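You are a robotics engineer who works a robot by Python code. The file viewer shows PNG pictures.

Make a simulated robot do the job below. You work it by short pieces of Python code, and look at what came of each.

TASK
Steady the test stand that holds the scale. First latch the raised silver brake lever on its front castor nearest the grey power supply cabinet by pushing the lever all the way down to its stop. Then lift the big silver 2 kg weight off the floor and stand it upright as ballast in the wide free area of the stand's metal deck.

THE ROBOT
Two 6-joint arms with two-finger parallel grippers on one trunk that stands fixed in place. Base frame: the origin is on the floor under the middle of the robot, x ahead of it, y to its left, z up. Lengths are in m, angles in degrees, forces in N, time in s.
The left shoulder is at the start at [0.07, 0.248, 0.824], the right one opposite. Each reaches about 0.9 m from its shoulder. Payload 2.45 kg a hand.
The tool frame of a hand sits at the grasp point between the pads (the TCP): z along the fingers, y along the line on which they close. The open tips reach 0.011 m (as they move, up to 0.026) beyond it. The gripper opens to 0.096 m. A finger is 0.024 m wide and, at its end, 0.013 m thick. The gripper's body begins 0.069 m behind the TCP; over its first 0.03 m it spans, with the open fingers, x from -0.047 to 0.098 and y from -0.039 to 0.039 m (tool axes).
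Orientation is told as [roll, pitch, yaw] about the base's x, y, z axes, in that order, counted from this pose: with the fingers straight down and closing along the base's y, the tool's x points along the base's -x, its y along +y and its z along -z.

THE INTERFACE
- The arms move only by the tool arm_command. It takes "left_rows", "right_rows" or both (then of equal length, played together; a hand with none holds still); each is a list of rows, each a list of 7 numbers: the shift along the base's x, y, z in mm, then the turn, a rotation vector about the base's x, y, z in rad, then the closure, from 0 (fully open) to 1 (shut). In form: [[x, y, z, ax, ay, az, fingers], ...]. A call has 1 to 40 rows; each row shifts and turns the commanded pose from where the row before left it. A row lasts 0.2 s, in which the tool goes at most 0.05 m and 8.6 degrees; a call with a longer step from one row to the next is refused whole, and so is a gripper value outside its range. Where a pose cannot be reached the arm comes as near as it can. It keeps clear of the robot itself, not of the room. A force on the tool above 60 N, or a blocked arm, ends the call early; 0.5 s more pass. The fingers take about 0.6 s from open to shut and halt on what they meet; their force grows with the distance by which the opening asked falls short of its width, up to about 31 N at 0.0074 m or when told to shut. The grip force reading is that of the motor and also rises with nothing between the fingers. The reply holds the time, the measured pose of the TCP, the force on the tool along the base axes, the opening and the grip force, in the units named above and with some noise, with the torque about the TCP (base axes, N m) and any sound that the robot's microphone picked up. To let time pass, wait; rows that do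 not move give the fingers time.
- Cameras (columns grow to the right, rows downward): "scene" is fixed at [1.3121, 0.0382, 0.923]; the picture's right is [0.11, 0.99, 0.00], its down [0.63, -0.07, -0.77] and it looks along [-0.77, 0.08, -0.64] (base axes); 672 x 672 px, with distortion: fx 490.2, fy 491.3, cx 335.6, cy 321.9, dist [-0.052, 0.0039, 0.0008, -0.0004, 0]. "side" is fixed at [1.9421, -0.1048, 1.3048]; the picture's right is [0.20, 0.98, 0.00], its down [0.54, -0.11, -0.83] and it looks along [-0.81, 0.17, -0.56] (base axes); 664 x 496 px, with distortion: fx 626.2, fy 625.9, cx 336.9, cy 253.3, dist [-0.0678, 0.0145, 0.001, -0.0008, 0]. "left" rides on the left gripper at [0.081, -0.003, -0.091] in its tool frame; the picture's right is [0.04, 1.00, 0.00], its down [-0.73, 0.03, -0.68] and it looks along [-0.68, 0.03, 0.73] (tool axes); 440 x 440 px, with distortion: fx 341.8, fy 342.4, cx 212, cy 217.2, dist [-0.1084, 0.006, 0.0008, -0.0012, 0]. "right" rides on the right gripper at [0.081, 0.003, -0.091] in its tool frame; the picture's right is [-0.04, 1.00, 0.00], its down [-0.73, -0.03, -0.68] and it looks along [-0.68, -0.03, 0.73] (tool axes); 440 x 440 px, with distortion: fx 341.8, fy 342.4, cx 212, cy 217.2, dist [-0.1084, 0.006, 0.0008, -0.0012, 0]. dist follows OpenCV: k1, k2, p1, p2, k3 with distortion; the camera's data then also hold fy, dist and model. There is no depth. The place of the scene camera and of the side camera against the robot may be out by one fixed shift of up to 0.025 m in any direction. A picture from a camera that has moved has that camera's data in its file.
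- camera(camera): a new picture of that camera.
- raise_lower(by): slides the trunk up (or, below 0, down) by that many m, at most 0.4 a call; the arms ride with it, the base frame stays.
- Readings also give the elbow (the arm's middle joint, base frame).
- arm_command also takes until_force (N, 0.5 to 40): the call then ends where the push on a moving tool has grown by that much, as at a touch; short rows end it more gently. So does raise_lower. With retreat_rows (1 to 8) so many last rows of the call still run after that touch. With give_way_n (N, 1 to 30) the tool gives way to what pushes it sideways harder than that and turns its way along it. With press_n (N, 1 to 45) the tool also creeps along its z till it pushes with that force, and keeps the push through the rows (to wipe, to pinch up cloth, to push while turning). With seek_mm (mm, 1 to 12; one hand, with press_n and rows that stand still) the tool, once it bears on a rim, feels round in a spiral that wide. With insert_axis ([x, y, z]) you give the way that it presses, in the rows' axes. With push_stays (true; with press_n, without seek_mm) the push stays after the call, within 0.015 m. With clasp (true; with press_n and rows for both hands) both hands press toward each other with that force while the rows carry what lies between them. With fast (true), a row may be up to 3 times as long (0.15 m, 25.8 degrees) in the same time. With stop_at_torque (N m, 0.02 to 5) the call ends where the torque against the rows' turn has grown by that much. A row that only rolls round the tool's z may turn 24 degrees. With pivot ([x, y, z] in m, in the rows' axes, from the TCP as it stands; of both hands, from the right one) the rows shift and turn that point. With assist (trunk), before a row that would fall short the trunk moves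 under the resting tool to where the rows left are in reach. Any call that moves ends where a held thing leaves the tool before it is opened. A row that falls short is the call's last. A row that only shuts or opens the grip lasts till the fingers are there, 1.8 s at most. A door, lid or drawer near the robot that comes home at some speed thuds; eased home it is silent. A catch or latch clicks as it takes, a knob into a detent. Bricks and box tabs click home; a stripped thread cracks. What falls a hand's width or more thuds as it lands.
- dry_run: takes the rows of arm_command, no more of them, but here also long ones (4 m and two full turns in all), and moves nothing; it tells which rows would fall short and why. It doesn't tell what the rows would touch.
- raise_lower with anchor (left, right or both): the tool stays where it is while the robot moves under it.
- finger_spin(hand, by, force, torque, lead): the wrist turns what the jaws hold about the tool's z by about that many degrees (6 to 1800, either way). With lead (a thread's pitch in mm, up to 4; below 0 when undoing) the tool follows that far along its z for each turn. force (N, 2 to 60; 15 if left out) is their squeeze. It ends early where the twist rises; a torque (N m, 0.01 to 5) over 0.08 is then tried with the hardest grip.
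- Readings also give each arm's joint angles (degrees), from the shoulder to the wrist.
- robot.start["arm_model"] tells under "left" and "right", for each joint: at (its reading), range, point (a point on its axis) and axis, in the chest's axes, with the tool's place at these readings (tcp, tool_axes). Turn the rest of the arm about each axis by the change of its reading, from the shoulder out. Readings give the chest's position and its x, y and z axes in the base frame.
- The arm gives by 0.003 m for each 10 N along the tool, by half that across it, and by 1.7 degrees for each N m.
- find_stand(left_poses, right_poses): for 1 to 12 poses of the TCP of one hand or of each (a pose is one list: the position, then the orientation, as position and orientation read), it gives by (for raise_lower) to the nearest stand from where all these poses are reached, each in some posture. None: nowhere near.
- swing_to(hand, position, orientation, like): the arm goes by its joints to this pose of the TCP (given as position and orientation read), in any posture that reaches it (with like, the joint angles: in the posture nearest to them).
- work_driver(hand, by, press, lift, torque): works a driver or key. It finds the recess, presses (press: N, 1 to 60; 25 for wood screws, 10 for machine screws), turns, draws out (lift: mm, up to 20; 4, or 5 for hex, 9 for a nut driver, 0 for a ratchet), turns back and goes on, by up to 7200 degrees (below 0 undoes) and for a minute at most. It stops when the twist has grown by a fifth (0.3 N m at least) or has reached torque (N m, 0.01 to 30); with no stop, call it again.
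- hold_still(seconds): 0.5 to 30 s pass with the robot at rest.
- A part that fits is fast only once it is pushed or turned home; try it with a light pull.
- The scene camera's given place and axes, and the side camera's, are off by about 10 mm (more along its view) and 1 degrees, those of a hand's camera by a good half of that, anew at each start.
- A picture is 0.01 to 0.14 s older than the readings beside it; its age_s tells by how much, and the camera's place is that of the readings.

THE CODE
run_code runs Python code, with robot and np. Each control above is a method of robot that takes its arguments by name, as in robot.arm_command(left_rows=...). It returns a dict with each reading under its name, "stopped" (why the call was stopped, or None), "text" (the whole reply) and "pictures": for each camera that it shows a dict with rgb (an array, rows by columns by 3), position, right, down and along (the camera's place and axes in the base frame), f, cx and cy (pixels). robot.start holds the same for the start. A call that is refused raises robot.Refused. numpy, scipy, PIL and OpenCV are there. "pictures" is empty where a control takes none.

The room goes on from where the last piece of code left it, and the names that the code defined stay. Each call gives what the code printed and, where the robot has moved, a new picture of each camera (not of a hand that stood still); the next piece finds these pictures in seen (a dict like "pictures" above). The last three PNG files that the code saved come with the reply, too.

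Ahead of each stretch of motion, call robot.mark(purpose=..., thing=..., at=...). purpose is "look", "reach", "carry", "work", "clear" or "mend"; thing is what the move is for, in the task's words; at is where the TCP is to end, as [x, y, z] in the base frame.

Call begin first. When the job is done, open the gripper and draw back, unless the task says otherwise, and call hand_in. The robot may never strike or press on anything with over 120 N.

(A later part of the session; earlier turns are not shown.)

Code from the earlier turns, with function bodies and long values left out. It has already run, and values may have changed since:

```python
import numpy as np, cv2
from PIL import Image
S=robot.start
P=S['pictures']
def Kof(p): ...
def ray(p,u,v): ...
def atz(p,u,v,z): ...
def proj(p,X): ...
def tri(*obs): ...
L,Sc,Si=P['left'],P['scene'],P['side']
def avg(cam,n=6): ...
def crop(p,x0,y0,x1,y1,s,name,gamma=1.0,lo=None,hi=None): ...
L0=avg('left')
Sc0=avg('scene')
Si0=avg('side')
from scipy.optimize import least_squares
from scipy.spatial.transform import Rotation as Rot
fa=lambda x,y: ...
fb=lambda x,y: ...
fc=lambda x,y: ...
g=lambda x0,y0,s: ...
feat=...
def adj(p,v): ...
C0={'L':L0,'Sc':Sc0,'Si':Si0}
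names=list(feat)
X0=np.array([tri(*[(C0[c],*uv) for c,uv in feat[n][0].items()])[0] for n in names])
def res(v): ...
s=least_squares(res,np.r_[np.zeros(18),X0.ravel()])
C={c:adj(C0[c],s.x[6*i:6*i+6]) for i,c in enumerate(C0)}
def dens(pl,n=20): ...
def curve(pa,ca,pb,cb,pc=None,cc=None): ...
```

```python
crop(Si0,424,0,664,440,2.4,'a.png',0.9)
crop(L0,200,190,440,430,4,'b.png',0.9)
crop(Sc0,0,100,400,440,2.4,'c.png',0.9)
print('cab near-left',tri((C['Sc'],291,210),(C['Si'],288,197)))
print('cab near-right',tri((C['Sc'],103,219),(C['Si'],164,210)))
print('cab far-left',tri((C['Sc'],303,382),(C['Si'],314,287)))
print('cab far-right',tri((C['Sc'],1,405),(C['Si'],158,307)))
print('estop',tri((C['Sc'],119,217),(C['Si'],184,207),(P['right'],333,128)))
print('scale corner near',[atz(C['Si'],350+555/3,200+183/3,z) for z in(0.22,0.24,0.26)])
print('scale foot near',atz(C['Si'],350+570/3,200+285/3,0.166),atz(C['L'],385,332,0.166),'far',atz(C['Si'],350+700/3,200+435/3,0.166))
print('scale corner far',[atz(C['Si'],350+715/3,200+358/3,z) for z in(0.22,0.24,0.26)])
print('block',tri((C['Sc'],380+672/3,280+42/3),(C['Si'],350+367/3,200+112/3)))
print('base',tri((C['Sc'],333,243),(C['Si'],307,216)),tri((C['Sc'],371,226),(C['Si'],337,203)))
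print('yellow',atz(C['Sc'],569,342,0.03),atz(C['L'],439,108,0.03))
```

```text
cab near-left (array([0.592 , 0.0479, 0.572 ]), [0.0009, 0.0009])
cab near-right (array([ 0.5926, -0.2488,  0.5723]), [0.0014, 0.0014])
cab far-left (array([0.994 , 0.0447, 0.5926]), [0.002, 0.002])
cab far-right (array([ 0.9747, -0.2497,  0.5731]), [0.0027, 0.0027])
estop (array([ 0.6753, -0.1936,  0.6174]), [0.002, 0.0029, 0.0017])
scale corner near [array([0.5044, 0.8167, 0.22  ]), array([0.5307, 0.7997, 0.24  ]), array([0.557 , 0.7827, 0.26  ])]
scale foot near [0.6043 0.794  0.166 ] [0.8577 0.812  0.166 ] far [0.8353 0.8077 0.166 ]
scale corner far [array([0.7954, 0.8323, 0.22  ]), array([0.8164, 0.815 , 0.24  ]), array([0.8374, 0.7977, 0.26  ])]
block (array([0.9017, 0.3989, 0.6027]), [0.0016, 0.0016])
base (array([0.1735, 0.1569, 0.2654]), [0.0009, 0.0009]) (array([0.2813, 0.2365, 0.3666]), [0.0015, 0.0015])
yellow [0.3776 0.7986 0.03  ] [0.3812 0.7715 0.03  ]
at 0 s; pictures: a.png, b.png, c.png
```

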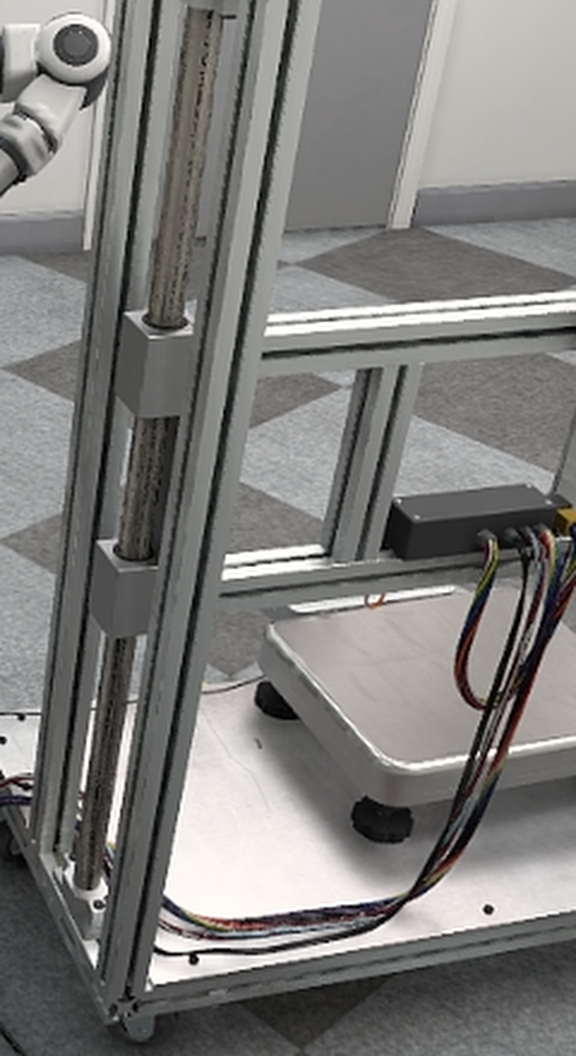

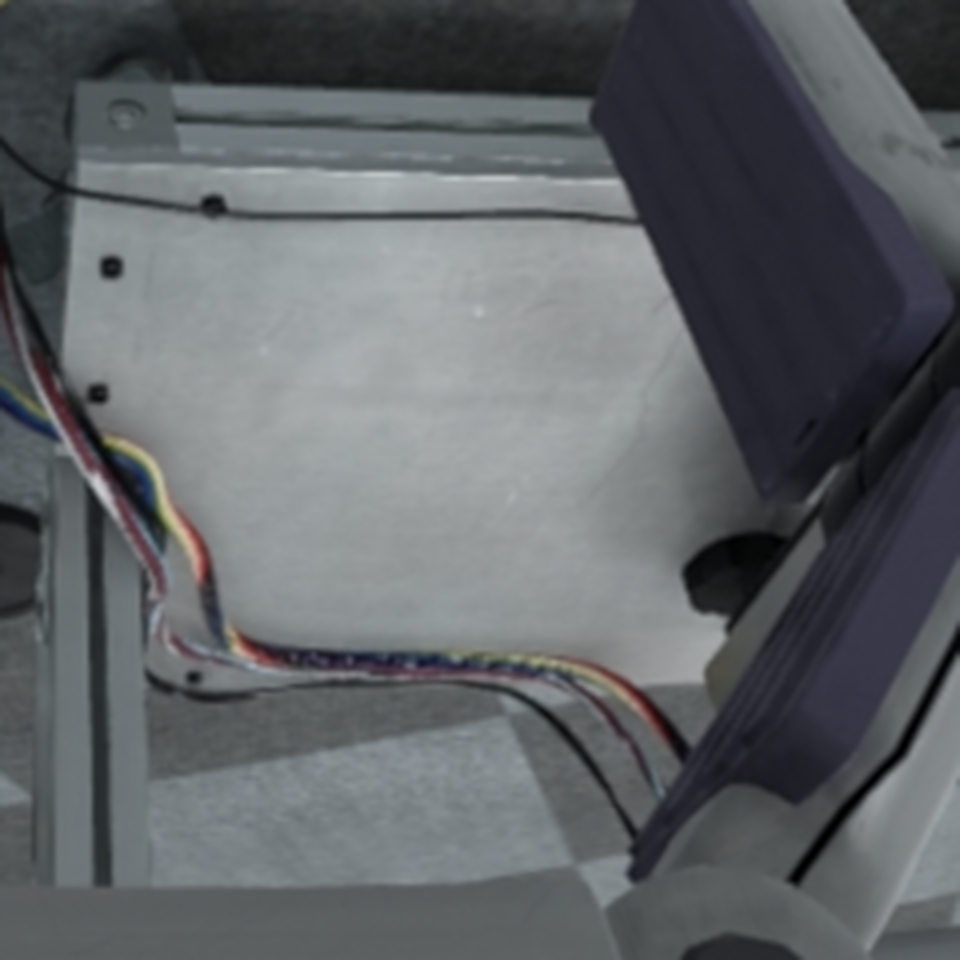

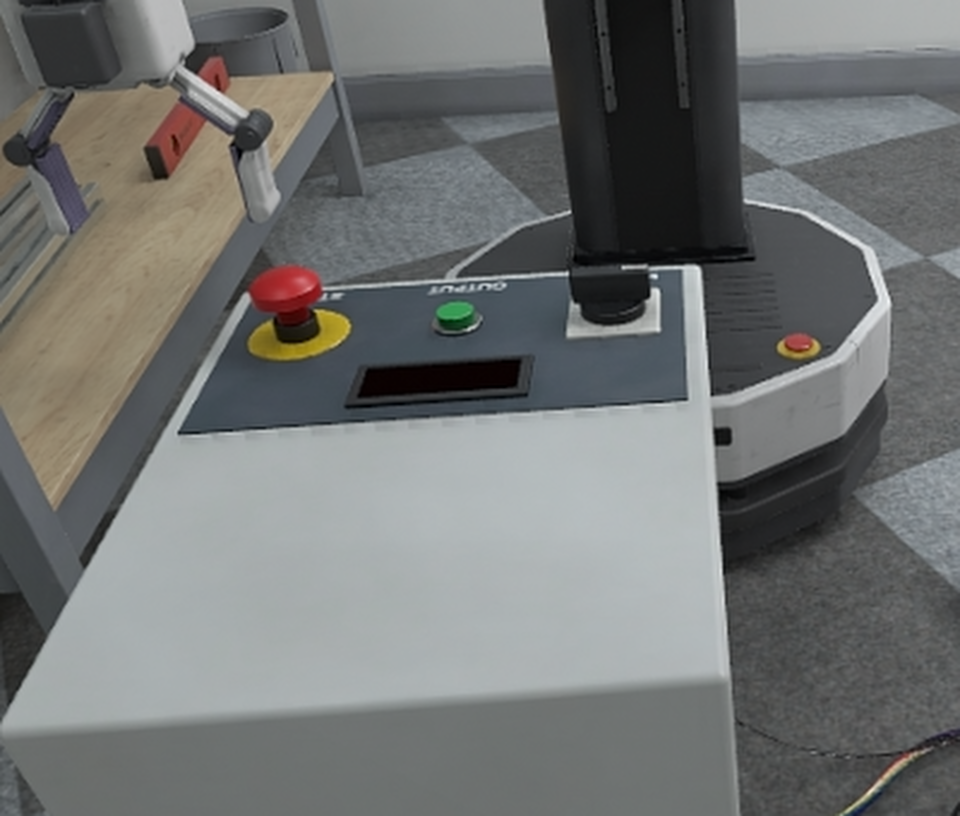

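```python
R0=np.diag([-1.,1,-1])
def Rof(rpy): return Rot.from_euler('xyz',rpy,degrees=True).as_matrix()@R0
def rpyof(R): return Rot.from_matrix(R@R0.T).as_euler('xyz',degrees=True)
def Rzx(z,x):
    z=np.array(z,float);z/=np.linalg.norm(z);x=np.array(x,float);x-=z*(x@z);x/=np.linalg.norm(x)
    return np.c_[x,np.cross(z,x),z]
def ease(n):
    t=np.linspace(0,1,n+1);return 0.5-0.5*np.cos(np.pi*t)
def torows(Ps,Rs,gs):
    return [[*map(float,(Ps[i+1]-Ps[i])*1000),*map(float,Rot.from_matrix(Rs[i+1]@Rs[i].T).as_rotvec()),float(gs[i+1])] for i in range(len(Ps)-1)]
def line(p0,Ra,p1,Rb,g0,g1,n):
    s=ease(n);p0=np.array(p0,float);p1=np.array(p1,float);rv=Rot.from_matrix(Rb@Ra.T).as_rotvec()
    return torows([p0+(p1-p0)*a for a in s],[Rot.from_rotvec(rv*a).as_matrix()@Ra for a in s],g0+(g1-g0)*s)
def show(r):
    print(r['text'])
zt=np.array([0.36,0.22,-0.9]);zt/=np.linalg.norm(zt)
Rp=Rzx(zt,[0,-1,0]);print(rpyof(Rp))
tip=np.array([0.65,0.395,0.11])
hov=tip-zt*0.156;print(hov)
Rw=Rof([0,-25,20]);print(Rw)
poses=[[*hov,*rpyof(Rp)],[*(tip-zt*0.026-[0,0,0.05]),*rpyof(Rp)],[0.337,0.369,0.06,0,-25,0],[0.45,0.45,0.30,0,-25,10],[0.68,0.60,0.226,0,-25,25]]
print(robot.find_stand(left_poses=[[float(a) for a in p] for p in poses]))
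DZ=0.22
lr=line(S['left_position'],Rof(S['left_orientation']),hov+[0,0,DZ],Rp,0,0,18)
rr=line(S['right_position'],R0,[0.45,-0.27,0.70],R0,0,0,18)
print(np.abs(np.array(lr)).max(0),np.degrees(np.linalg.norm(np.array(lr)[:,3:6],axis=1)).max())
print(robot.dry_run(left_rows=lr,right_rows=rr))
AM=S['arm_model']['left']
def fk(q,AM=AM):
    T=np.eye(4);pts=[]
    for i in range(7):
        a=np.array(AM['axis'][i]);p=np.array(AM['point'][i]);pts.append((T@np.r_[p,1])[:3])
        if np.linalg.norm(a)<.5: continue
        R=Rot.from_rotvec(a/np.linalg.norm(a)*np.radians(q[i]-AM['at'][i])).as_matrix()
        M=np.eye(4);M[:3,:3]=R;M[:3,3]=p-R@p;T=T@M
    return (T@np.r_[AM['tcp'],1])[:3],T[:3,:3]@np.array(AM['tool_axes']).T,np.array(pts)
def ik(p,R,cz,q0):
    ch=np.array([0.003,0.001,cz]);idx=[0,1,3,4,5,6]
    def f(v):
        q=np.zeros(7);q[idx]=v;a,b,_=fk(q)
        return np.r_[a+ch-p,0.2*Rot.from_matrix(b@R.T).as_rotvec()]
    s=least_squares(f,np.array(q0)[idx]);q=np.zeros(7);q[idx]=s.x
    return q,np.linalg.norm(s.fun),fk(q)[2]+ch
q=np.array(AM['at'])
for p,cz in [([*(hov+[0,0,DZ]),*rpyof(Rp)],0.824)]+[(p,0.824-DZ) for p in poses]:
    q,e,pts=ik(np.array(p[:3]),Rof(p[3:]),cz,q);print(q.round(0),round(e,4),'elbow',pts[3],'wrist',pts[5])
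```

```text
[-22.3021 -11.8589  94.8181]
[0.5935 0.3605 0.2513]
[[-0.8517 -0.342   0.3971]
 [-0.31    0.9397  0.1445]
 [-0.4226  0.     -0.9063]]
{'stopped': None, 'text': 'by: -0.3', 'by': -0.3, 'pictures': {}}
[29.5202  2.6419  1.6801  0.0107  0.0412  0.1375  0.    ] 8.248563392813418
{'stopped': None, 'text': 'every row is in reach', 'every row is in reach': '', 'pictures': {}}
[204. 169.   0. 102.  -2. 104. -91.] 0.0 elbow [0.2486 0.3217 0.5008] wrist [0.5186 0.3147 0.6583]
[204. 169.   0. 102.  -2. 104. -91.] 0.0 elbow [0.2486 0.3217 0.2808] wrist [0.5186 0.3147 0.4383]
[205. 170.   0.  68.  -2.  71. -90.] 0.0 elbow [0.2544 0.3171 0.2831] wrist [0.5657 0.3435 0.2706]
[ 153.  153.    0.  116.   18.   62. -167.] 0.0 elbow [-0.0555  0.4195  0.2933] wrist [0.2496 0.369  0.2472]
[ 177.  119.    0.  127.   48.   86. -139.] 0.0 elbow [0.0931 0.576  0.42  ] wrist [0.364  0.4348 0.4872]
[ 223.  148.    0.   52.   21.   74. -174.] 0.0 elbow [0.3108 0.4477 0.3939] wrist [0.6008 0.563  0.4132]
at 0 s; pictures: scene, side
```

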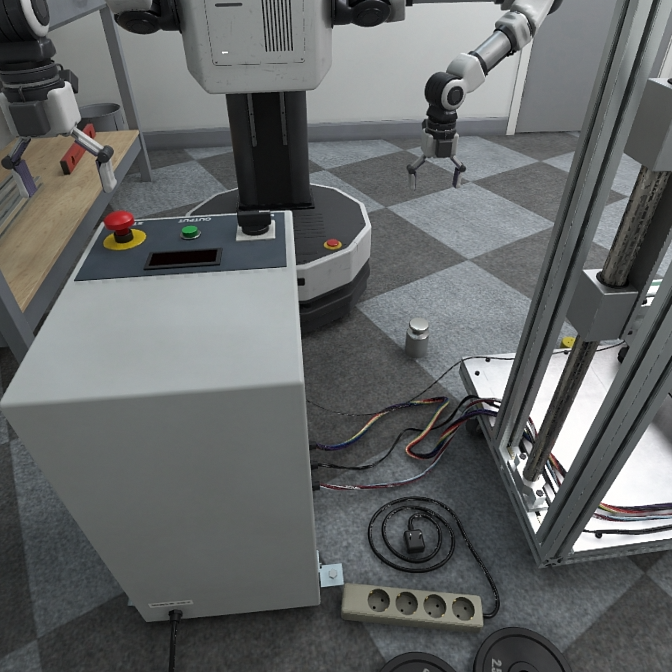

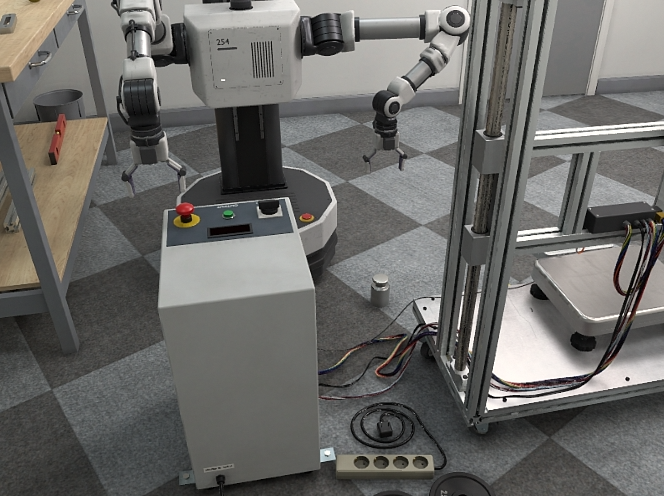

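```python
for p in poses: print(np.round(p,3),robot.find_stand(left_poses=[[float(a) for a in p]])['by'])
def follow(seq,q):
    for (p0,Ra,c0),(p1,Rb,c1) in zip(seq[:-1],seq[1:]):
        rv=Rot.from_matrix(Rb@Ra.T).as_rotvec();Q=[];E=0
        for a in np.linspace(0,1,16)[1:]:
            q,e,pts=ik(np.array(p0)+(np.array(p1)-p0)*a,Rot.from_rotvec(rv*a).as_matrix()@Ra,c0+(c1-c0)*a,q);Q.append(q);E=max(E,e)
        Q=np.array(Q);print(q.round(0),round(E,4),'elbow',pts[3].round(2),'wrist',pts[5].round(2),'min',Q.min(0).round(0),'max',Q.max(0).round(0))
    return q
for DZ in(0.22,0.28):
    seq=[(np.array(S['left_position']),R0,0.824),(hov+[0,0,DZ],Rp,0.824)]+[(np.array(p[:3]),Rof(p[3:]),0.824-DZ) for p in [poses[0],poses[1],poses[0]]+poses[2:]]
    follow(seq,np.array(AM['at']));print()
```

```text
[  0.593   0.36    0.251 -22.302 -11.859  94.818] -0.1
[  0.641   0.389   0.084 -22.302 -11.859  94.818] -0.3
[  0.337   0.369   0.06    0.    -25.      0.   ] -0.1
[  0.45   0.45   0.3    0.   -25.    10.  ] 0.0
[  0.68    0.6     0.226   0.    -25.     25.   ] -0.3
[115.  11.   0. 102.  50.  17.  30.] 0.0 elbow [0.42 0.32 0.95] wrist [0.52 0.31 0.66] min [115.  11.   0. 102.  25.  17. -93.] max [127.  67.   0. 141.  50.  46.  31.]
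[115.  11.   0. 102.  50.  17.  30.] 0.0 elbow [0.42 0.32 0.73] wrist [0.52 0.31 0.44] min [115.  11.   0. 102.  50.  17.  30.] max [115.  11.   0. 102.  50.  17.  30.]
[87. 11.  0. 68. 61.  9. 20.] 0.0 elbow [0.44 0.32 0.55] wrist [0.57 0.34 0.27] min [87. 11.  0. 68. 47.  9. 20.] max [113.  11.   0. 100.  61.  17.  33.]
[115.  11.   0. 102.  50.  17.  30.] 0.0 elbow [0.42 0.32 0.73] wrist [0.52 0.31 0.44] min [89. 11.  0. 71. 47. 10. 24.] max [115.  11.   0. 102.  57.  17.  33.]
[ 80.  27.   0. 116. -18.  59. -14.] 0.0 elbow [0.4  0.42 0.52] wrist [0.25 0.37 0.25] min [ 80.  12.   0. 105. -18.  20. -14.] max [114.  27.   0. 119.  38.  59.  38.]
[139.  61.   0. 127.  42.  36. -87.] 0.0 elbow [0.21 0.58 0.72] wrist [0.36 0.43 0.49] min [ 84.  29.   0. 118. -17.  35. -87.] max [139.  61.   0. 128.  42.  57. -15.]
[  97.   32.    0.   52.  179.   20. -186.] 0.0 elbow [0.39 0.45 0.61] wrist [0.6  0.56 0.41] min [  97.   32.    0.   52.   42.    7. -186.] max [136.  57.   0. 123. 179.  32. -78.]

[124.  12.   0. 106.  66.  16.  13.] 0.0 elbow [0.39 0.33 1.  ] wrist [0.52 0.31 0.72] min [124.  12.   0. 106.  37.  16. -95.] max [128.  68.   0. 141.  66.  47.  15.]
[124.  12.   0. 106.  66.  16.  13.] 0.0 elbow [0.39 0.33 0.72] wrist [0.52 0.31 0.44] min [124.  12.   0. 106.  66.  16.  13.] max [124.  12.   0. 106.  66.  16.  13.]
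[96. 12.  0. 78. 60. 11. 19.] 0.0 elbow [0.44 0.32 0.56] wrist [0.57 0.34 0.27] min [96. 12.  0. 78. 56. 11. 14.] max [122.  12.   0. 105.  64.  16.  23.]
[124.  12.   0. 106.  66.  16.  13.] 0.0 elbow [0.39 0.33 0.72] wrist [0.52 0.31 0.44] min [98. 12.  0. 80. 56. 11. 13.] max [124.  12.   0. 106.  66.  16.  23.]
[ 90.  34.   0. 127. -16.  58. -23.] 0.0 elbow [0.38 0.46 0.52] wrist [0.25 0.37 0.25] min [ 90.  13.   0. 109. -16.  19. -23.] max [123.  34.   0. 128.  51.  58.  28.]
[ 154.   68.    0.  130.   60.   46. -107.] 0.0 elbow [0.16 0.6  0.66] wrist [0.36 0.43 0.49] min [  94.   37.    0.  128.  -15.   41. -107.] max [154.  69.   0. 134.  60.  56. -26.]
[ 107.   34.    0.   58.  166.   22. -178.] 0.0 elbow [0.38 0.46 0.61] wrist [0.6  0.56 0.41] min [ 107.   34.    0.   58.   60.   13. -178.] max [ 151.   64.    0.  126.  166.   40. -101.]
at 0 s; pictures: scene, side
```

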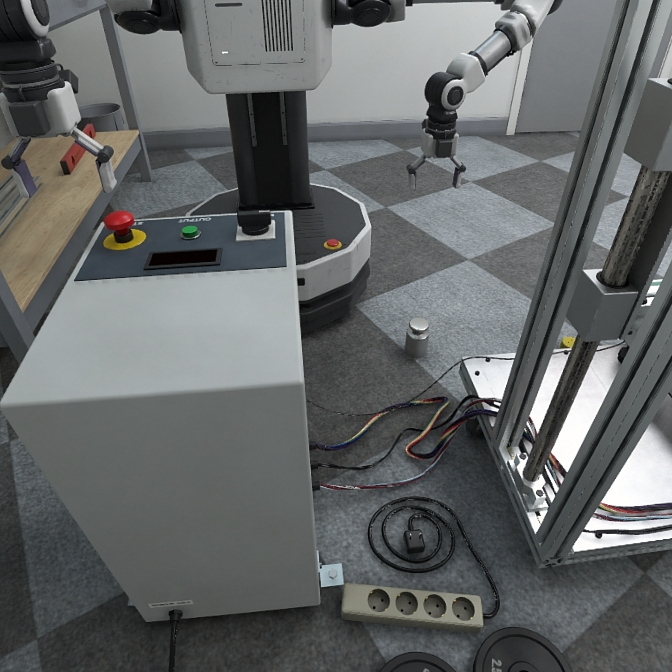

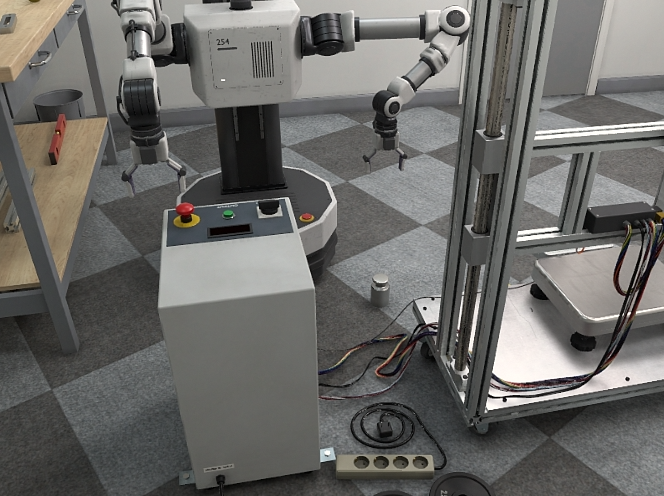

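```python
DZ=0.27;cz=0.824-DZ
for z_ in ([0.36,0.33,-0.87],[0.5,0.25,-0.83],[0.15,0.3,-0.94]):
    z_=np.array(z_)/np.linalg.norm(z_);R_=Rzx(z_,[0,-1,0]);h_=tip-z_*0.156;print(z_,h_)
    q=follow([(np.array(S['left_position']),R0,0.824),(h_+[0,0,DZ],R_,0.824),(h_,R_,cz),(tip-z_*0.026-[0,0,0.05],R_,cz)],np.array(AM['at']))
for pit,y0,y1 in((25,30,50),(30,25,45),(20,30,55),(35,25,40)):
    print(pit,y0,y1)
    follow([(hov,Rp,cz),([0.30,0.35,0.2],Rof([0,-pit,y0]),cz),([0.337,0.369,0.06],Rof([0,-pit,y0]),cz),([0.36,0.38,0.28],Rof([0,-pit,y0]),cz),([0.67,0.6,0.28],Rof([0,-pit,y1]),cz),([0.67,0.6,0.226],Rof([0,-pit,y1]),cz)],np.array([124.,12,0,106,66,16,13]))
```

```text
[ 0.3608  0.3308 -0.872 ] [0.5937 0.3434 0.246 ]
[120.   5.   0. 106.  66.  22.  20.] 0.0 elbow [0.41 0.28 0.99] wrist [0.52 0.28 0.7 ] min [120.   5.   0. 106.  29.  22. -92.] max [127.  67.   0. 141.  66.  47.  24.]
[120.   5.   0. 106.  66.  22.  20.] 0.0 elbow [0.41 0.28 0.72] wrist [0.52 0.28 0.43] min [120.   5.   0. 106.  66.  22.  20.] max [120.   5.   0. 106.  66.  22.  20.]
[94.  8.  0. 76. 67. 18. 16.] 0.0 elbow [0.44 0.3  0.55] wrist [0.57 0.32 0.26] min [94.  5.  0. 76. 62. 18. 16.] max [119.   8.   0. 104.  67.  22.  23.]
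[ 0.4997  0.2498 -0.8294] [0.5721 0.356  0.2394]
[120.  12.   0. 114.  28.  31.  53.] 0.0 elbow [0.4  0.32 0.99] wrist [0.47 0.3  0.68] min [120.  12.   0. 114.  16.  31. -96.] max [128.  70.   0. 141.  48.  48.  53.]
[120.  12.   0. 114.  28.  31.  53.] 0.0 elbow [0.4  0.32 0.72] wrist [0.47 0.3  0.41] min [120.  12.   0. 114.  28.  31.  53.] max [120.  12.   0. 114.  28.  31.  53.]
[94. 11.  0. 82. 24. 23. 58.] 0.0 elbow [0.44 0.32 0.55] wrist [0.53 0.34 0.25] min [94. 11.  0. 82. 24. 23. 54.] max [119.  12.   0. 113.  27.  31.  58.]
[ 0.1503  0.3006 -0.9418] [0.6266 0.3481 0.2569]
[118.   5.   0.  89. 133.  27. -52.] 0.0 elbow [0.41 0.28 0.98] wrist [0.6  0.29 0.72] min [118.   5.   0.  89.  45.  17. -91.] max [126.  64.   0. 141. 133.  45. -30.]
[118.   5.   0.  89. 133.  27. -52.] 0.0 elbow [0.41 0.28 0.71] wrist [0.6  0.29 0.45] min [118.   5.   0.  89. 133.  27. -52.] max [118.   5.   0.  89. 133.  27. -52.]
[ 92.   8.   0.  64. 134.  23. -55.] 0.0 elbow [0.44 0.3  0.54] wrist [0.62 0.33 0.28] min [ 92.   6.   0.  64. 129.  23. -55.] max [117.   8.   0.  88. 134.  26. -49.]
25 30 50
[106.  30.   0. 152.   8.  73.  -5.] 0.0 elbow [0.39 0.44 0.62] wrist [0.22 0.31 0.39] min [106.  13.   0. 110.   8.  19.  -5.] max [124.  30.   0. 152.  53.  73.  26.]
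[ 88.  21.   0. 126.   4.  63.   7.] 0.0 elbow [0.42 0.38 0.51] wrist [0.26 0.33 0.25] min [ 88.  21.   0. 126.   4.  63.  -4.] max [105.  29.   0. 150.   8.  72.   7.]
[136.  46.   0. 150.  31.  56. -38.] 0.0 elbow [0.27 0.52 0.72] wrist [0.28 0.34 0.47] min [ 90.  22.   0. 128.   4.  56. -38.] max [136.  46.   0. 150.  31.  63.   5.]
[ 113.   31.    0.   63.  138.   29. -128.] 0.0 elbow [0.38 0.44 0.65] wrist [0.61 0.53 0.47] min [ 113.   31.    0.   63.   36.   24. -128.] max [139.  48.   0. 145. 138.  53. -43.]
[ 105.   30.    0.   59.  141.   25. -129.] 0.0 elbow [0.39 0.44 0.61] wrist [0.61 0.53 0.41] min [ 105.   30.    0.   59.  138.   25. -129.] max [ 112.   31.    0.   62.  141.   29. -128.]
30 25 45
[102.  31.   0. 153.   3.  82.  -8.] 0.0 elbow [0.39 0.44 0.59] wrist [0.21 0.31 0.38] min [102.  13.   0. 110.   3.  19.  -8.] max [123.  31.   0. 153.  52.  82.  27.]
[ 85.  21.   0. 127.   0.  71.   4.] 0.0 elbow [0.42 0.38 0.49] wrist [0.24 0.33 0.24] min [ 85.  21.   0. 127.   0.  71.  -7.] max [101.  30.   0. 151.   2.  82.   4.]
[134.  49.   0. 152.  23.  63. -40.] 0.0 elbow [0.27 0.53 0.7 ] wrist [0.27 0.34 0.46] min [ 87.  22.   0. 129.   0.  63. -40.] max [134.  49.   0. 152.  23.  71.   3.]
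[ 115.   33.    0.   69.  122.   22. -118.] 0.0 elbow [0.37 0.45 0.66] wrist [0.6  0.53 0.46] min [ 115.   33.    0.   69.   27.   21. -118.] max [138.  51.   0. 148. 122.  59. -44.]
[ 107.   31.    0.   65.  123.   18. -116.] 0.0 elbow [0.39 0.44 0.62] wrist [0.6  0.53 0.4 ] min [ 107.   31.    0.   65.  122.   18. -117.] max [ 114.   32.    0.   68.  123.   22. -116.]
20 30 55
[111.  34.   0. 151.  11.  64. -11.] 0.0 elbow [0.37 0.46 0.64] wrist [0.24 0.31 0.39] min [111.  13.   0. 109.  11.  18. -11.] max [124.  34.   0. 151.  54.  64.  24.]
[ 90.  23.   0. 125.   3.  55.   5.] 0.0 elbow [0.42 0.39 0.53] wrist [0.28 0.33 0.25] min [ 90.  23.   0. 125.   3.  55. -10.] max [109.  33.   0. 149.  10.  63.   5.]
[139.  47.   0. 147.  40.  50. -46.] 0.0 elbow [0.26 0.52 0.73] wrist [0.3  0.34 0.47] min [ 93.  24.   0. 128.   4.  50. -46.] max [139.  47.   0. 147.  40.  55.   3.]
[ 110.   31.    0.   56.  149.   37. -133.] 0.0 elbow [0.38 0.44 0.64] wrist [0.63 0.54 0.47] min [ 110.   31.    0.   56.   45.   27. -133.] max [140.  48.   0. 143. 149.  47. -51.]
[ 103.   30.    0.   52.  153.   34. -135.] 0.0 elbow [0.4  0.43 0.6 ] wrist [0.63 0.54 0.42] min [ 103.   30.    0.   52.  149.   34. -135.] max [ 110.   31.    0.   56.  153.   37. -133.]
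35 25 40
[ 97.  27.   0. 153.   1.  92.  -4.] 0.0 elbow [0.41 0.42 0.56] wrist [0.19 0.3  0.37] min [ 97.  12.   0. 110.   1.  19.  -4.] max [123.  27.   0. 153.  52.  92.  29.]
[ 82.  19.   0. 126.   1.  79.   6.] 0.0 elbow [0.42 0.37 0.47] wrist [0.23 0.32 0.23] min [ 82.  19.   0. 126.   1.  79.  -3.] max [ 96.  27.   0. 152.   1.  91.   6.]
[129.  47.   0. 154.  15.  70. -33.] 0.0 elbow [0.29 0.52 0.69] wrist [0.25 0.33 0.45] min [ 84.  20.   0. 129.   1.  70. -33.] max [129.  47.   0. 154.  15.  79.   5.]
[ 116.   34.    0.   74.   98.   17. -100.] 0.0 elbow [0.36 0.46 0.67] wrist [0.58 0.52 0.45] min [ 116.   34.    0.   74.   19.   17. -100.] max [136.  51.   0. 150.  98.  66. -38.]
[108.  32.   0.  70.  92.  13. -90.] 0.0 elbow [0.38 0.45 0.63] wrist [0.58 0.52 0.4 ] min [108.  32.   0.  70.  92.  13. -99.] max [116.  34.   0.  73.  98.  17. -90.]
at 0 s; pictures: none, as the robot has not moved
```

```python
DZ=0.23
zt=np.array([0.40,0.40,-0.82]);zt/=np.linalg.norm(zt)
Rp=Rzx(zt,[0,-1,0]);hov=tip-zt*0.156;print(hov,rpyof(Rp))
follow([(np.array(S['left_position']),R0,0.824),(hov+[0,0,DZ],Rp,0.824),(hov,Rp,0.824-DZ),(tip-zt*0.026-[0,0,0.05],Rp,0.824-DZ)],np.array(AM['at']))
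lr=line(S['left_position'],Rof(S['left_orientation']),hov+[0,0,DZ],Rp,0,0,20)
rr=line(S['right_position'],R0,[0.45,-0.27,0.70],R0,0,0,20)
d=robot.dry_run(left_rows=lr,right_rows=rr);print(d['text'],np.degrees(np.linalg.norm(np.array(lr)[:,3:6],axis=1)).max())
if d['text']=='every row is in reach':
    robot.mark(purpose='reach',thing='brake lever',at=[float(a) for a in hov])
    r=robot.arm_command(left_rows=lr,right_rows=rr);show(r)
    L1=avg('left');r1=r
```

```text
[0.5874 0.3324 0.2384] [-28.041  -21.1543 100.8804]
[113.   0.   0. 104.  55.  29.  38.] 0.0 elbow [0.43 0.25 0.94] wrist [0.5  0.25 0.64] min [113.   0.   0. 104.  18.  29. -90.] max [126.  66.   0. 141.  55.  46.  40.]
[113.   0.   0. 104.  55.  29.  38.] 0.0 elbow [0.43 0.25 0.71] wrist [0.5  0.25 0.41] min [113.   0.   0. 104.  55.  29.  38.] max [113.   0.   0. 104.  55.  29.  38.]
[86.  6.  0. 71. 61. 24. 26.] 0.0 elbow [0.44 0.29 0.54] wrist [0.56 0.3  0.25] min [86.  1.  0. 71. 54. 24. 26.] max [111.   6.   0. 103.  61.  29.  38.]
every row is in reach 7.830313947953779
clock: 5.0
left_position: [0.585, 0.3319, 0.47]
left_orientation: [-28.1, -21.3, 100.8]
left_ft_force: [0.4, 0.1, -0.3]
left_wrist_torque: [0.02, -0.01, -0.03]
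left_finger_gap: 0.0959
left_grip_force: 0.1
left_joint angles: [113.8, 0.2, 0.0, 105.8, 54.2, 29.7, 39.4]
left_elbow: [0.424, 0.2489, 0.9461]
right_position: [0.4497, -0.2703, 0.6994]
right_orientation: [-0.1, 0.1, -0.1]
right_ft_force: [-0.3, -0.2, 0.3]
right_wrist_torque: [0.01, -0.02, 0.01]
right_finger_gap: 0.0958
right_grip_force: 0.0
right_joint angles: [155.7, 5.6, 0.0, 122.9, -9.5, -33.0, 5.7]
right_elbow: [0.2527, -0.2857, 1.153]
left joints allow a turn about the tool's z of: [210.0, -130.0]
right joints allow a turn about the tool's z of: [160.0, -170.0]
trunk travel left (down, up): [-0.308, 0.532]
chest position: [0.0023, -0.0003, 0.8232]
chest axes: [[1.0, 0.0, -0.0037], [0.0, 1.0, 0.0001], [0.0037, -0.0001, 1.0]]
at 5 s; pictures: scene, right, left, side
```

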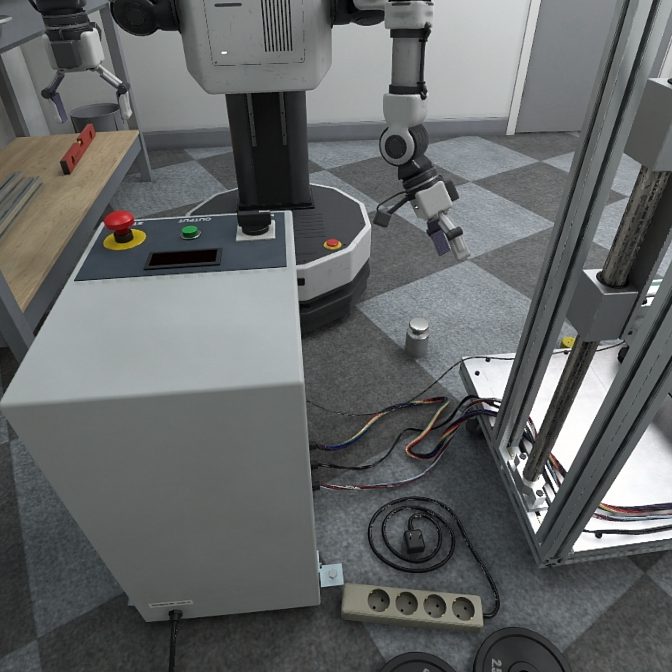

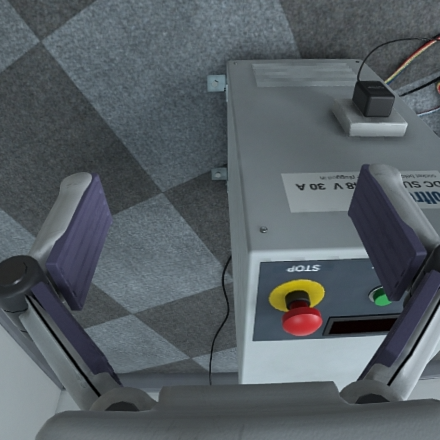

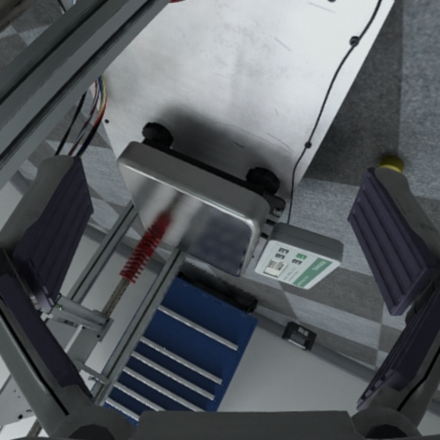

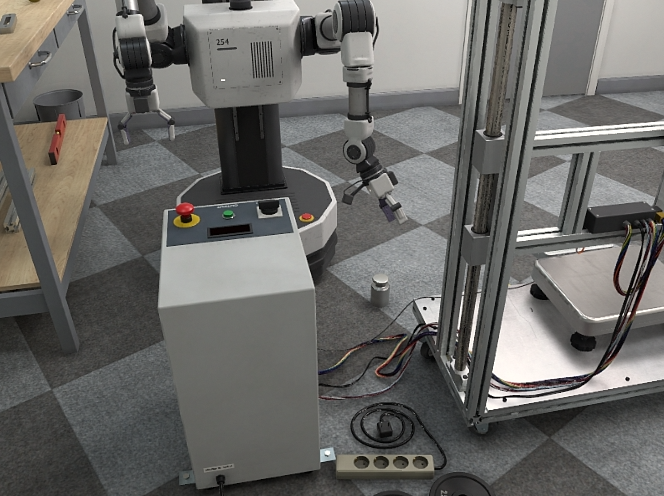

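```python
r=robot.raise_lower(by=-DZ);show(r);r2=r
L2=avg('left')
crop(L2,0,0,440,440,2,'a.png',0.7)
crop(L2,90,0,360,200,4,'b.png',0.7)
```

```text
clock: 8.4
left_position: [0.5861, 0.332, 0.2405]
left_orientation: [-28.2, -21.2, 100.9]
left_ft_force: [0.3, 0.2, -0.4]
left_wrist_torque: [0.0, 0.0, -0.03]
left_finger_gap: 0.0959
left_grip_force: 0.1
left_joint angles: [113.9, 0.2, 0.0, 105.7, 54.6, 29.5, 39.0]
left_elbow: [0.4256, 0.2496, 0.7158]
right_position: [0.4498, -0.2714, 0.47]
right_orientation: [-0.1, 0.1, -0.1]
right_ft_force: [0.5, 0.2, 0.2]
right_wrist_torque: [-0.03, -0.01, -0.02]
right_finger_gap: 0.0958
right_grip_force: 0.0
right_joint angles: [155.8, 5.5, 0.0, 122.8, -9.3, -33.2, 5.6]
right_elbow: [0.2529, -0.2838, 0.9189]
trunk travel left (down, up): [-0.078, 0.762]
chest position: [0.0024, -0.0009, 0.5919]
chest axes: [[1.0, 0.0, -0.0038], [0.0, 1.0, 0.0001], [0.0038, -0.0001, 1.0]]
at 8 s; pictures: scene, right, left, side, a.png, b.png
```

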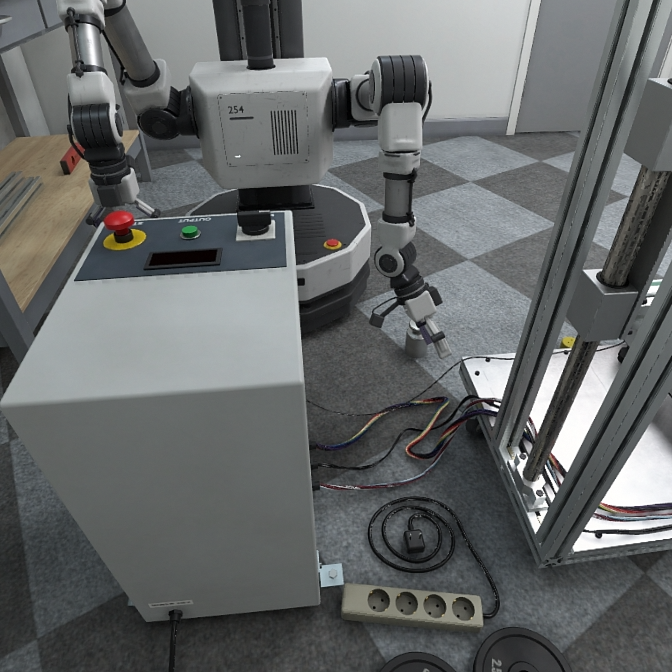

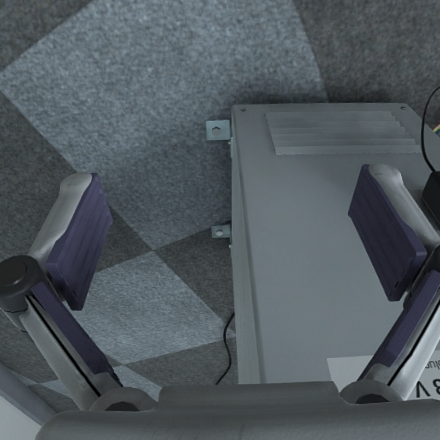

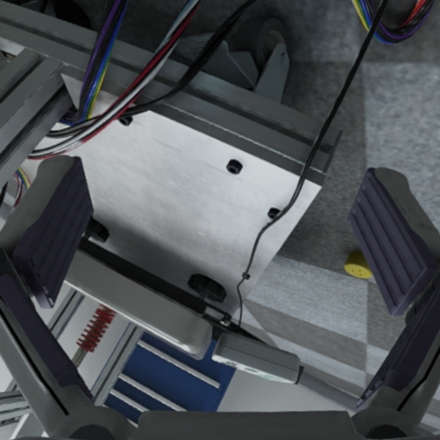

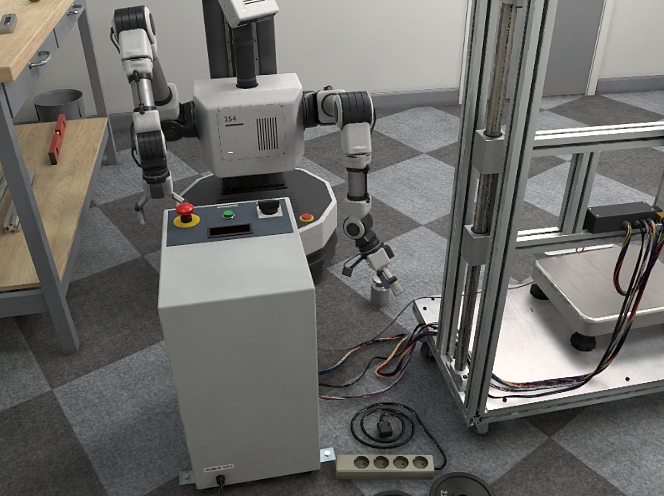

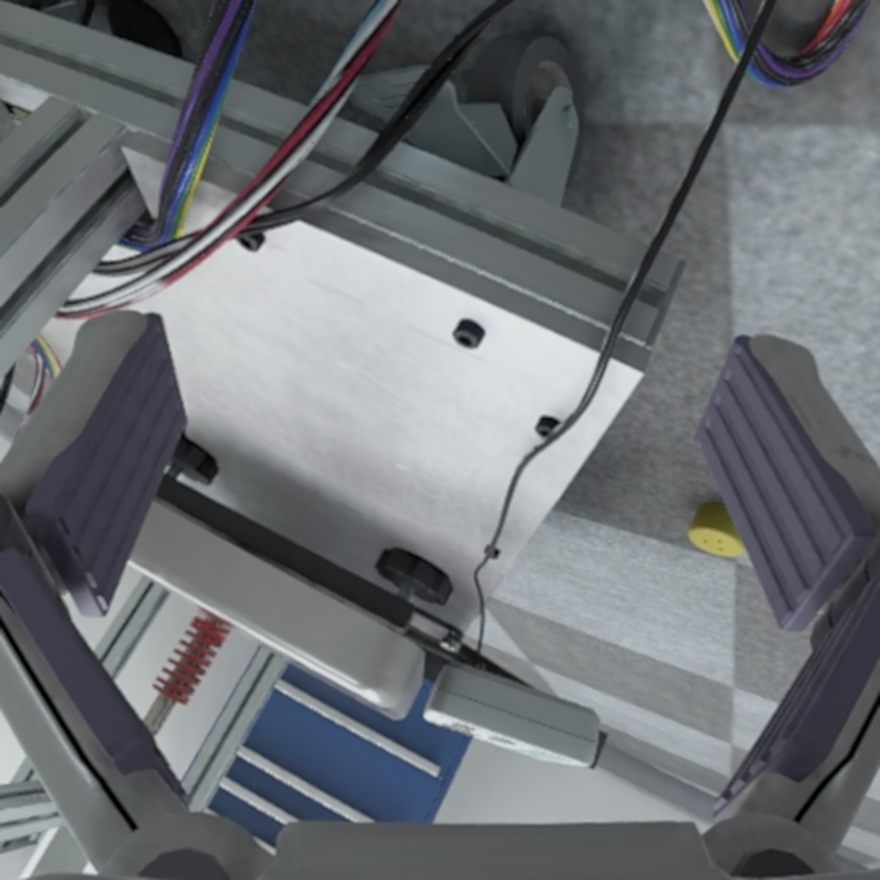

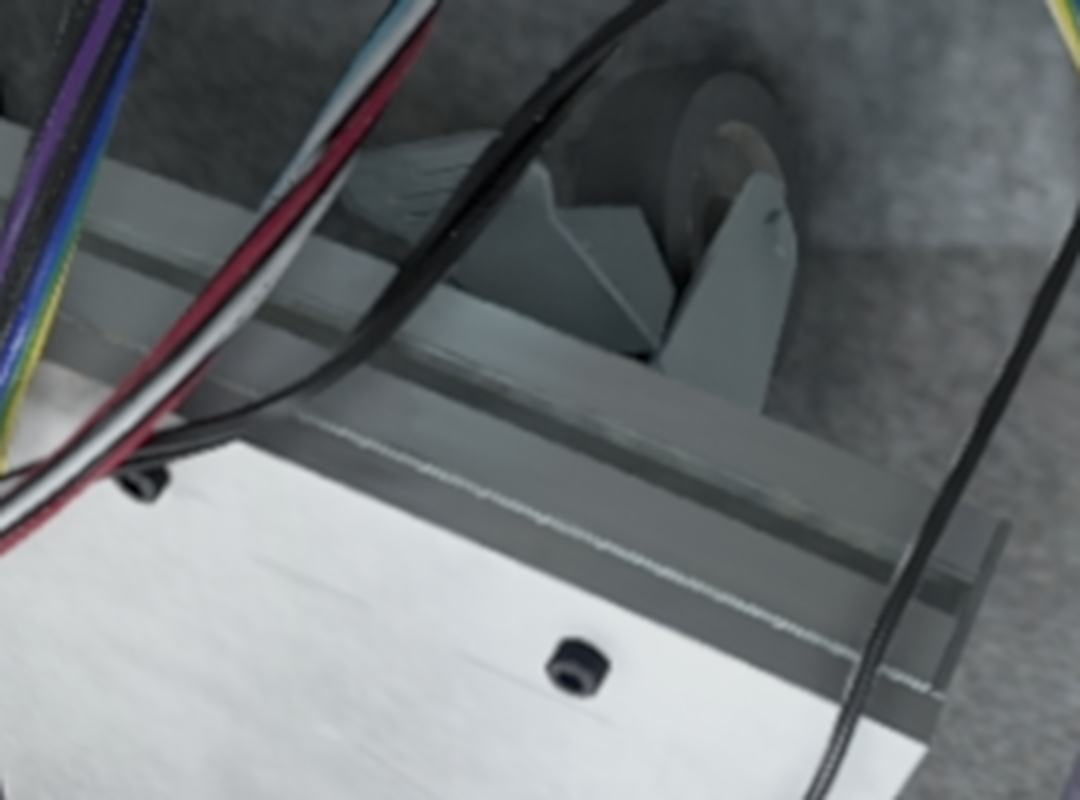

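```python
L2=avg('left',10)
crop(L2,165,5,300,115,8,'a.png',1,10,110)
crop(L0,190,225,230,270,20,'b.png',1,20,100)
f2=g(90,0,4);f2b=g(0,0,2)
feat['s1'][0]['L2']=f2b(547,428)
feat['s2'][0]['L2']=f2(574,678)
feat['corner'][0]['L2']=f2(928,746)
feat['s3']=({'L':fa(657,594),'L2':f2(141,490)},None)
feat['cornerb']=({'L':fa(637,283),'L2':f2(1011,524),'Sc':fb(617,167)},None)
def toolpose(r): return np.array(r['left_position']),Rof(r['left_orientation'])
def adjh(p,v):
    # mount error in the camera's own axes
    A=np.array([p['right'],p['down'],p['along']]).T
    return adj(p,np.r_[A@v[:3],A@v[3:]])
HC={'L':L0,'L1':L1,'L2':L2}
def cams(v):
    C={k:adjh(p,v[:6]) for k,p in HC.items()};C['Sc']=adj(Sc0,v[6:12]);C['Si']=adj(Si0,v[12:18]);return C
def bundle():
    names=list(feat);Cz=cams(np.zeros(18))
    X0=np.array([tri(*[(Cz[c],*uv) for c,uv in feat[n][0].items()])[0] for n in names])
    def res(v):
        C=cams(v);X=v[18:].reshape(-1,3);r=[]
        for n,x in zip(names,X):
            for c,uv in feat[n][0].items(): r+=list((proj(C[c],x)[0]-uv)/0.8)
            if feat[n][1]: r.append((x[2]-feat[n][1][0])/feat[n][1][1])
        r+=list(v[0:3]/0.003)+list(v[3:6]/0.007)
        for i in(6,12): r+=list(v[i:i+3]/0.015)+list(v[i+3:i+6]/0.012)
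        return np.array(r)
    s=least_squares(res,np.r_[np.zeros(18),X0.ravel()])
    print(s.cost,s.x[:18].reshape(3,6));[print(n,x) for n,x in zip(names,s.x[18:].reshape(-1,3))]
    return s.x[:18]
V=bundle();C=cams(V)
print('lever near corner',tri((C['L'],*g(160,180,8)(335,540)),(C['Sc'],*g(440,375,12)(222,405)),(C['L2'],*f2(490,130))))
print('lever far corner',tri((C['L'],*g(160,180,8)(395,645)),(C['L2'],*f2(335,170))))
```

```text
5.525449918031913 [[-0.0021  0.0009  0.003  -0.0012 -0.0045  0.001 ]
 [ 0.0106  0.0014  0.0067 -0.0048  0.0034 -0.0029]
 [-0.001  -0.0062  0.0055 -0.0024 -0.0012 -0.0021]]
wtop [0.3427 0.3651 0.0989]
s1 [0.5687 0.4625 0.1686]
s2 [0.6061 0.4246 0.1698]
corner [0.5493 0.4083 0.1642]
plug [0.8858 0.2336 0.0212]
bend1 [0.6738 0.2676 0.0089]
bolt [0.9268 0.0719 0.0093]
s3 [0.6927 0.4243 0.171 ]
cornerb [0.5504 0.4079 0.1167]
lever near corner (array([0.6528, 0.3784, 0.1089]), [0.0026, 0.002, 0.0025])
lever far corner (array([0.6852, 0.3957, 0.111 ]), [0.0007, 0.0007])
at 8 s; pictures: a.png, b.png
```

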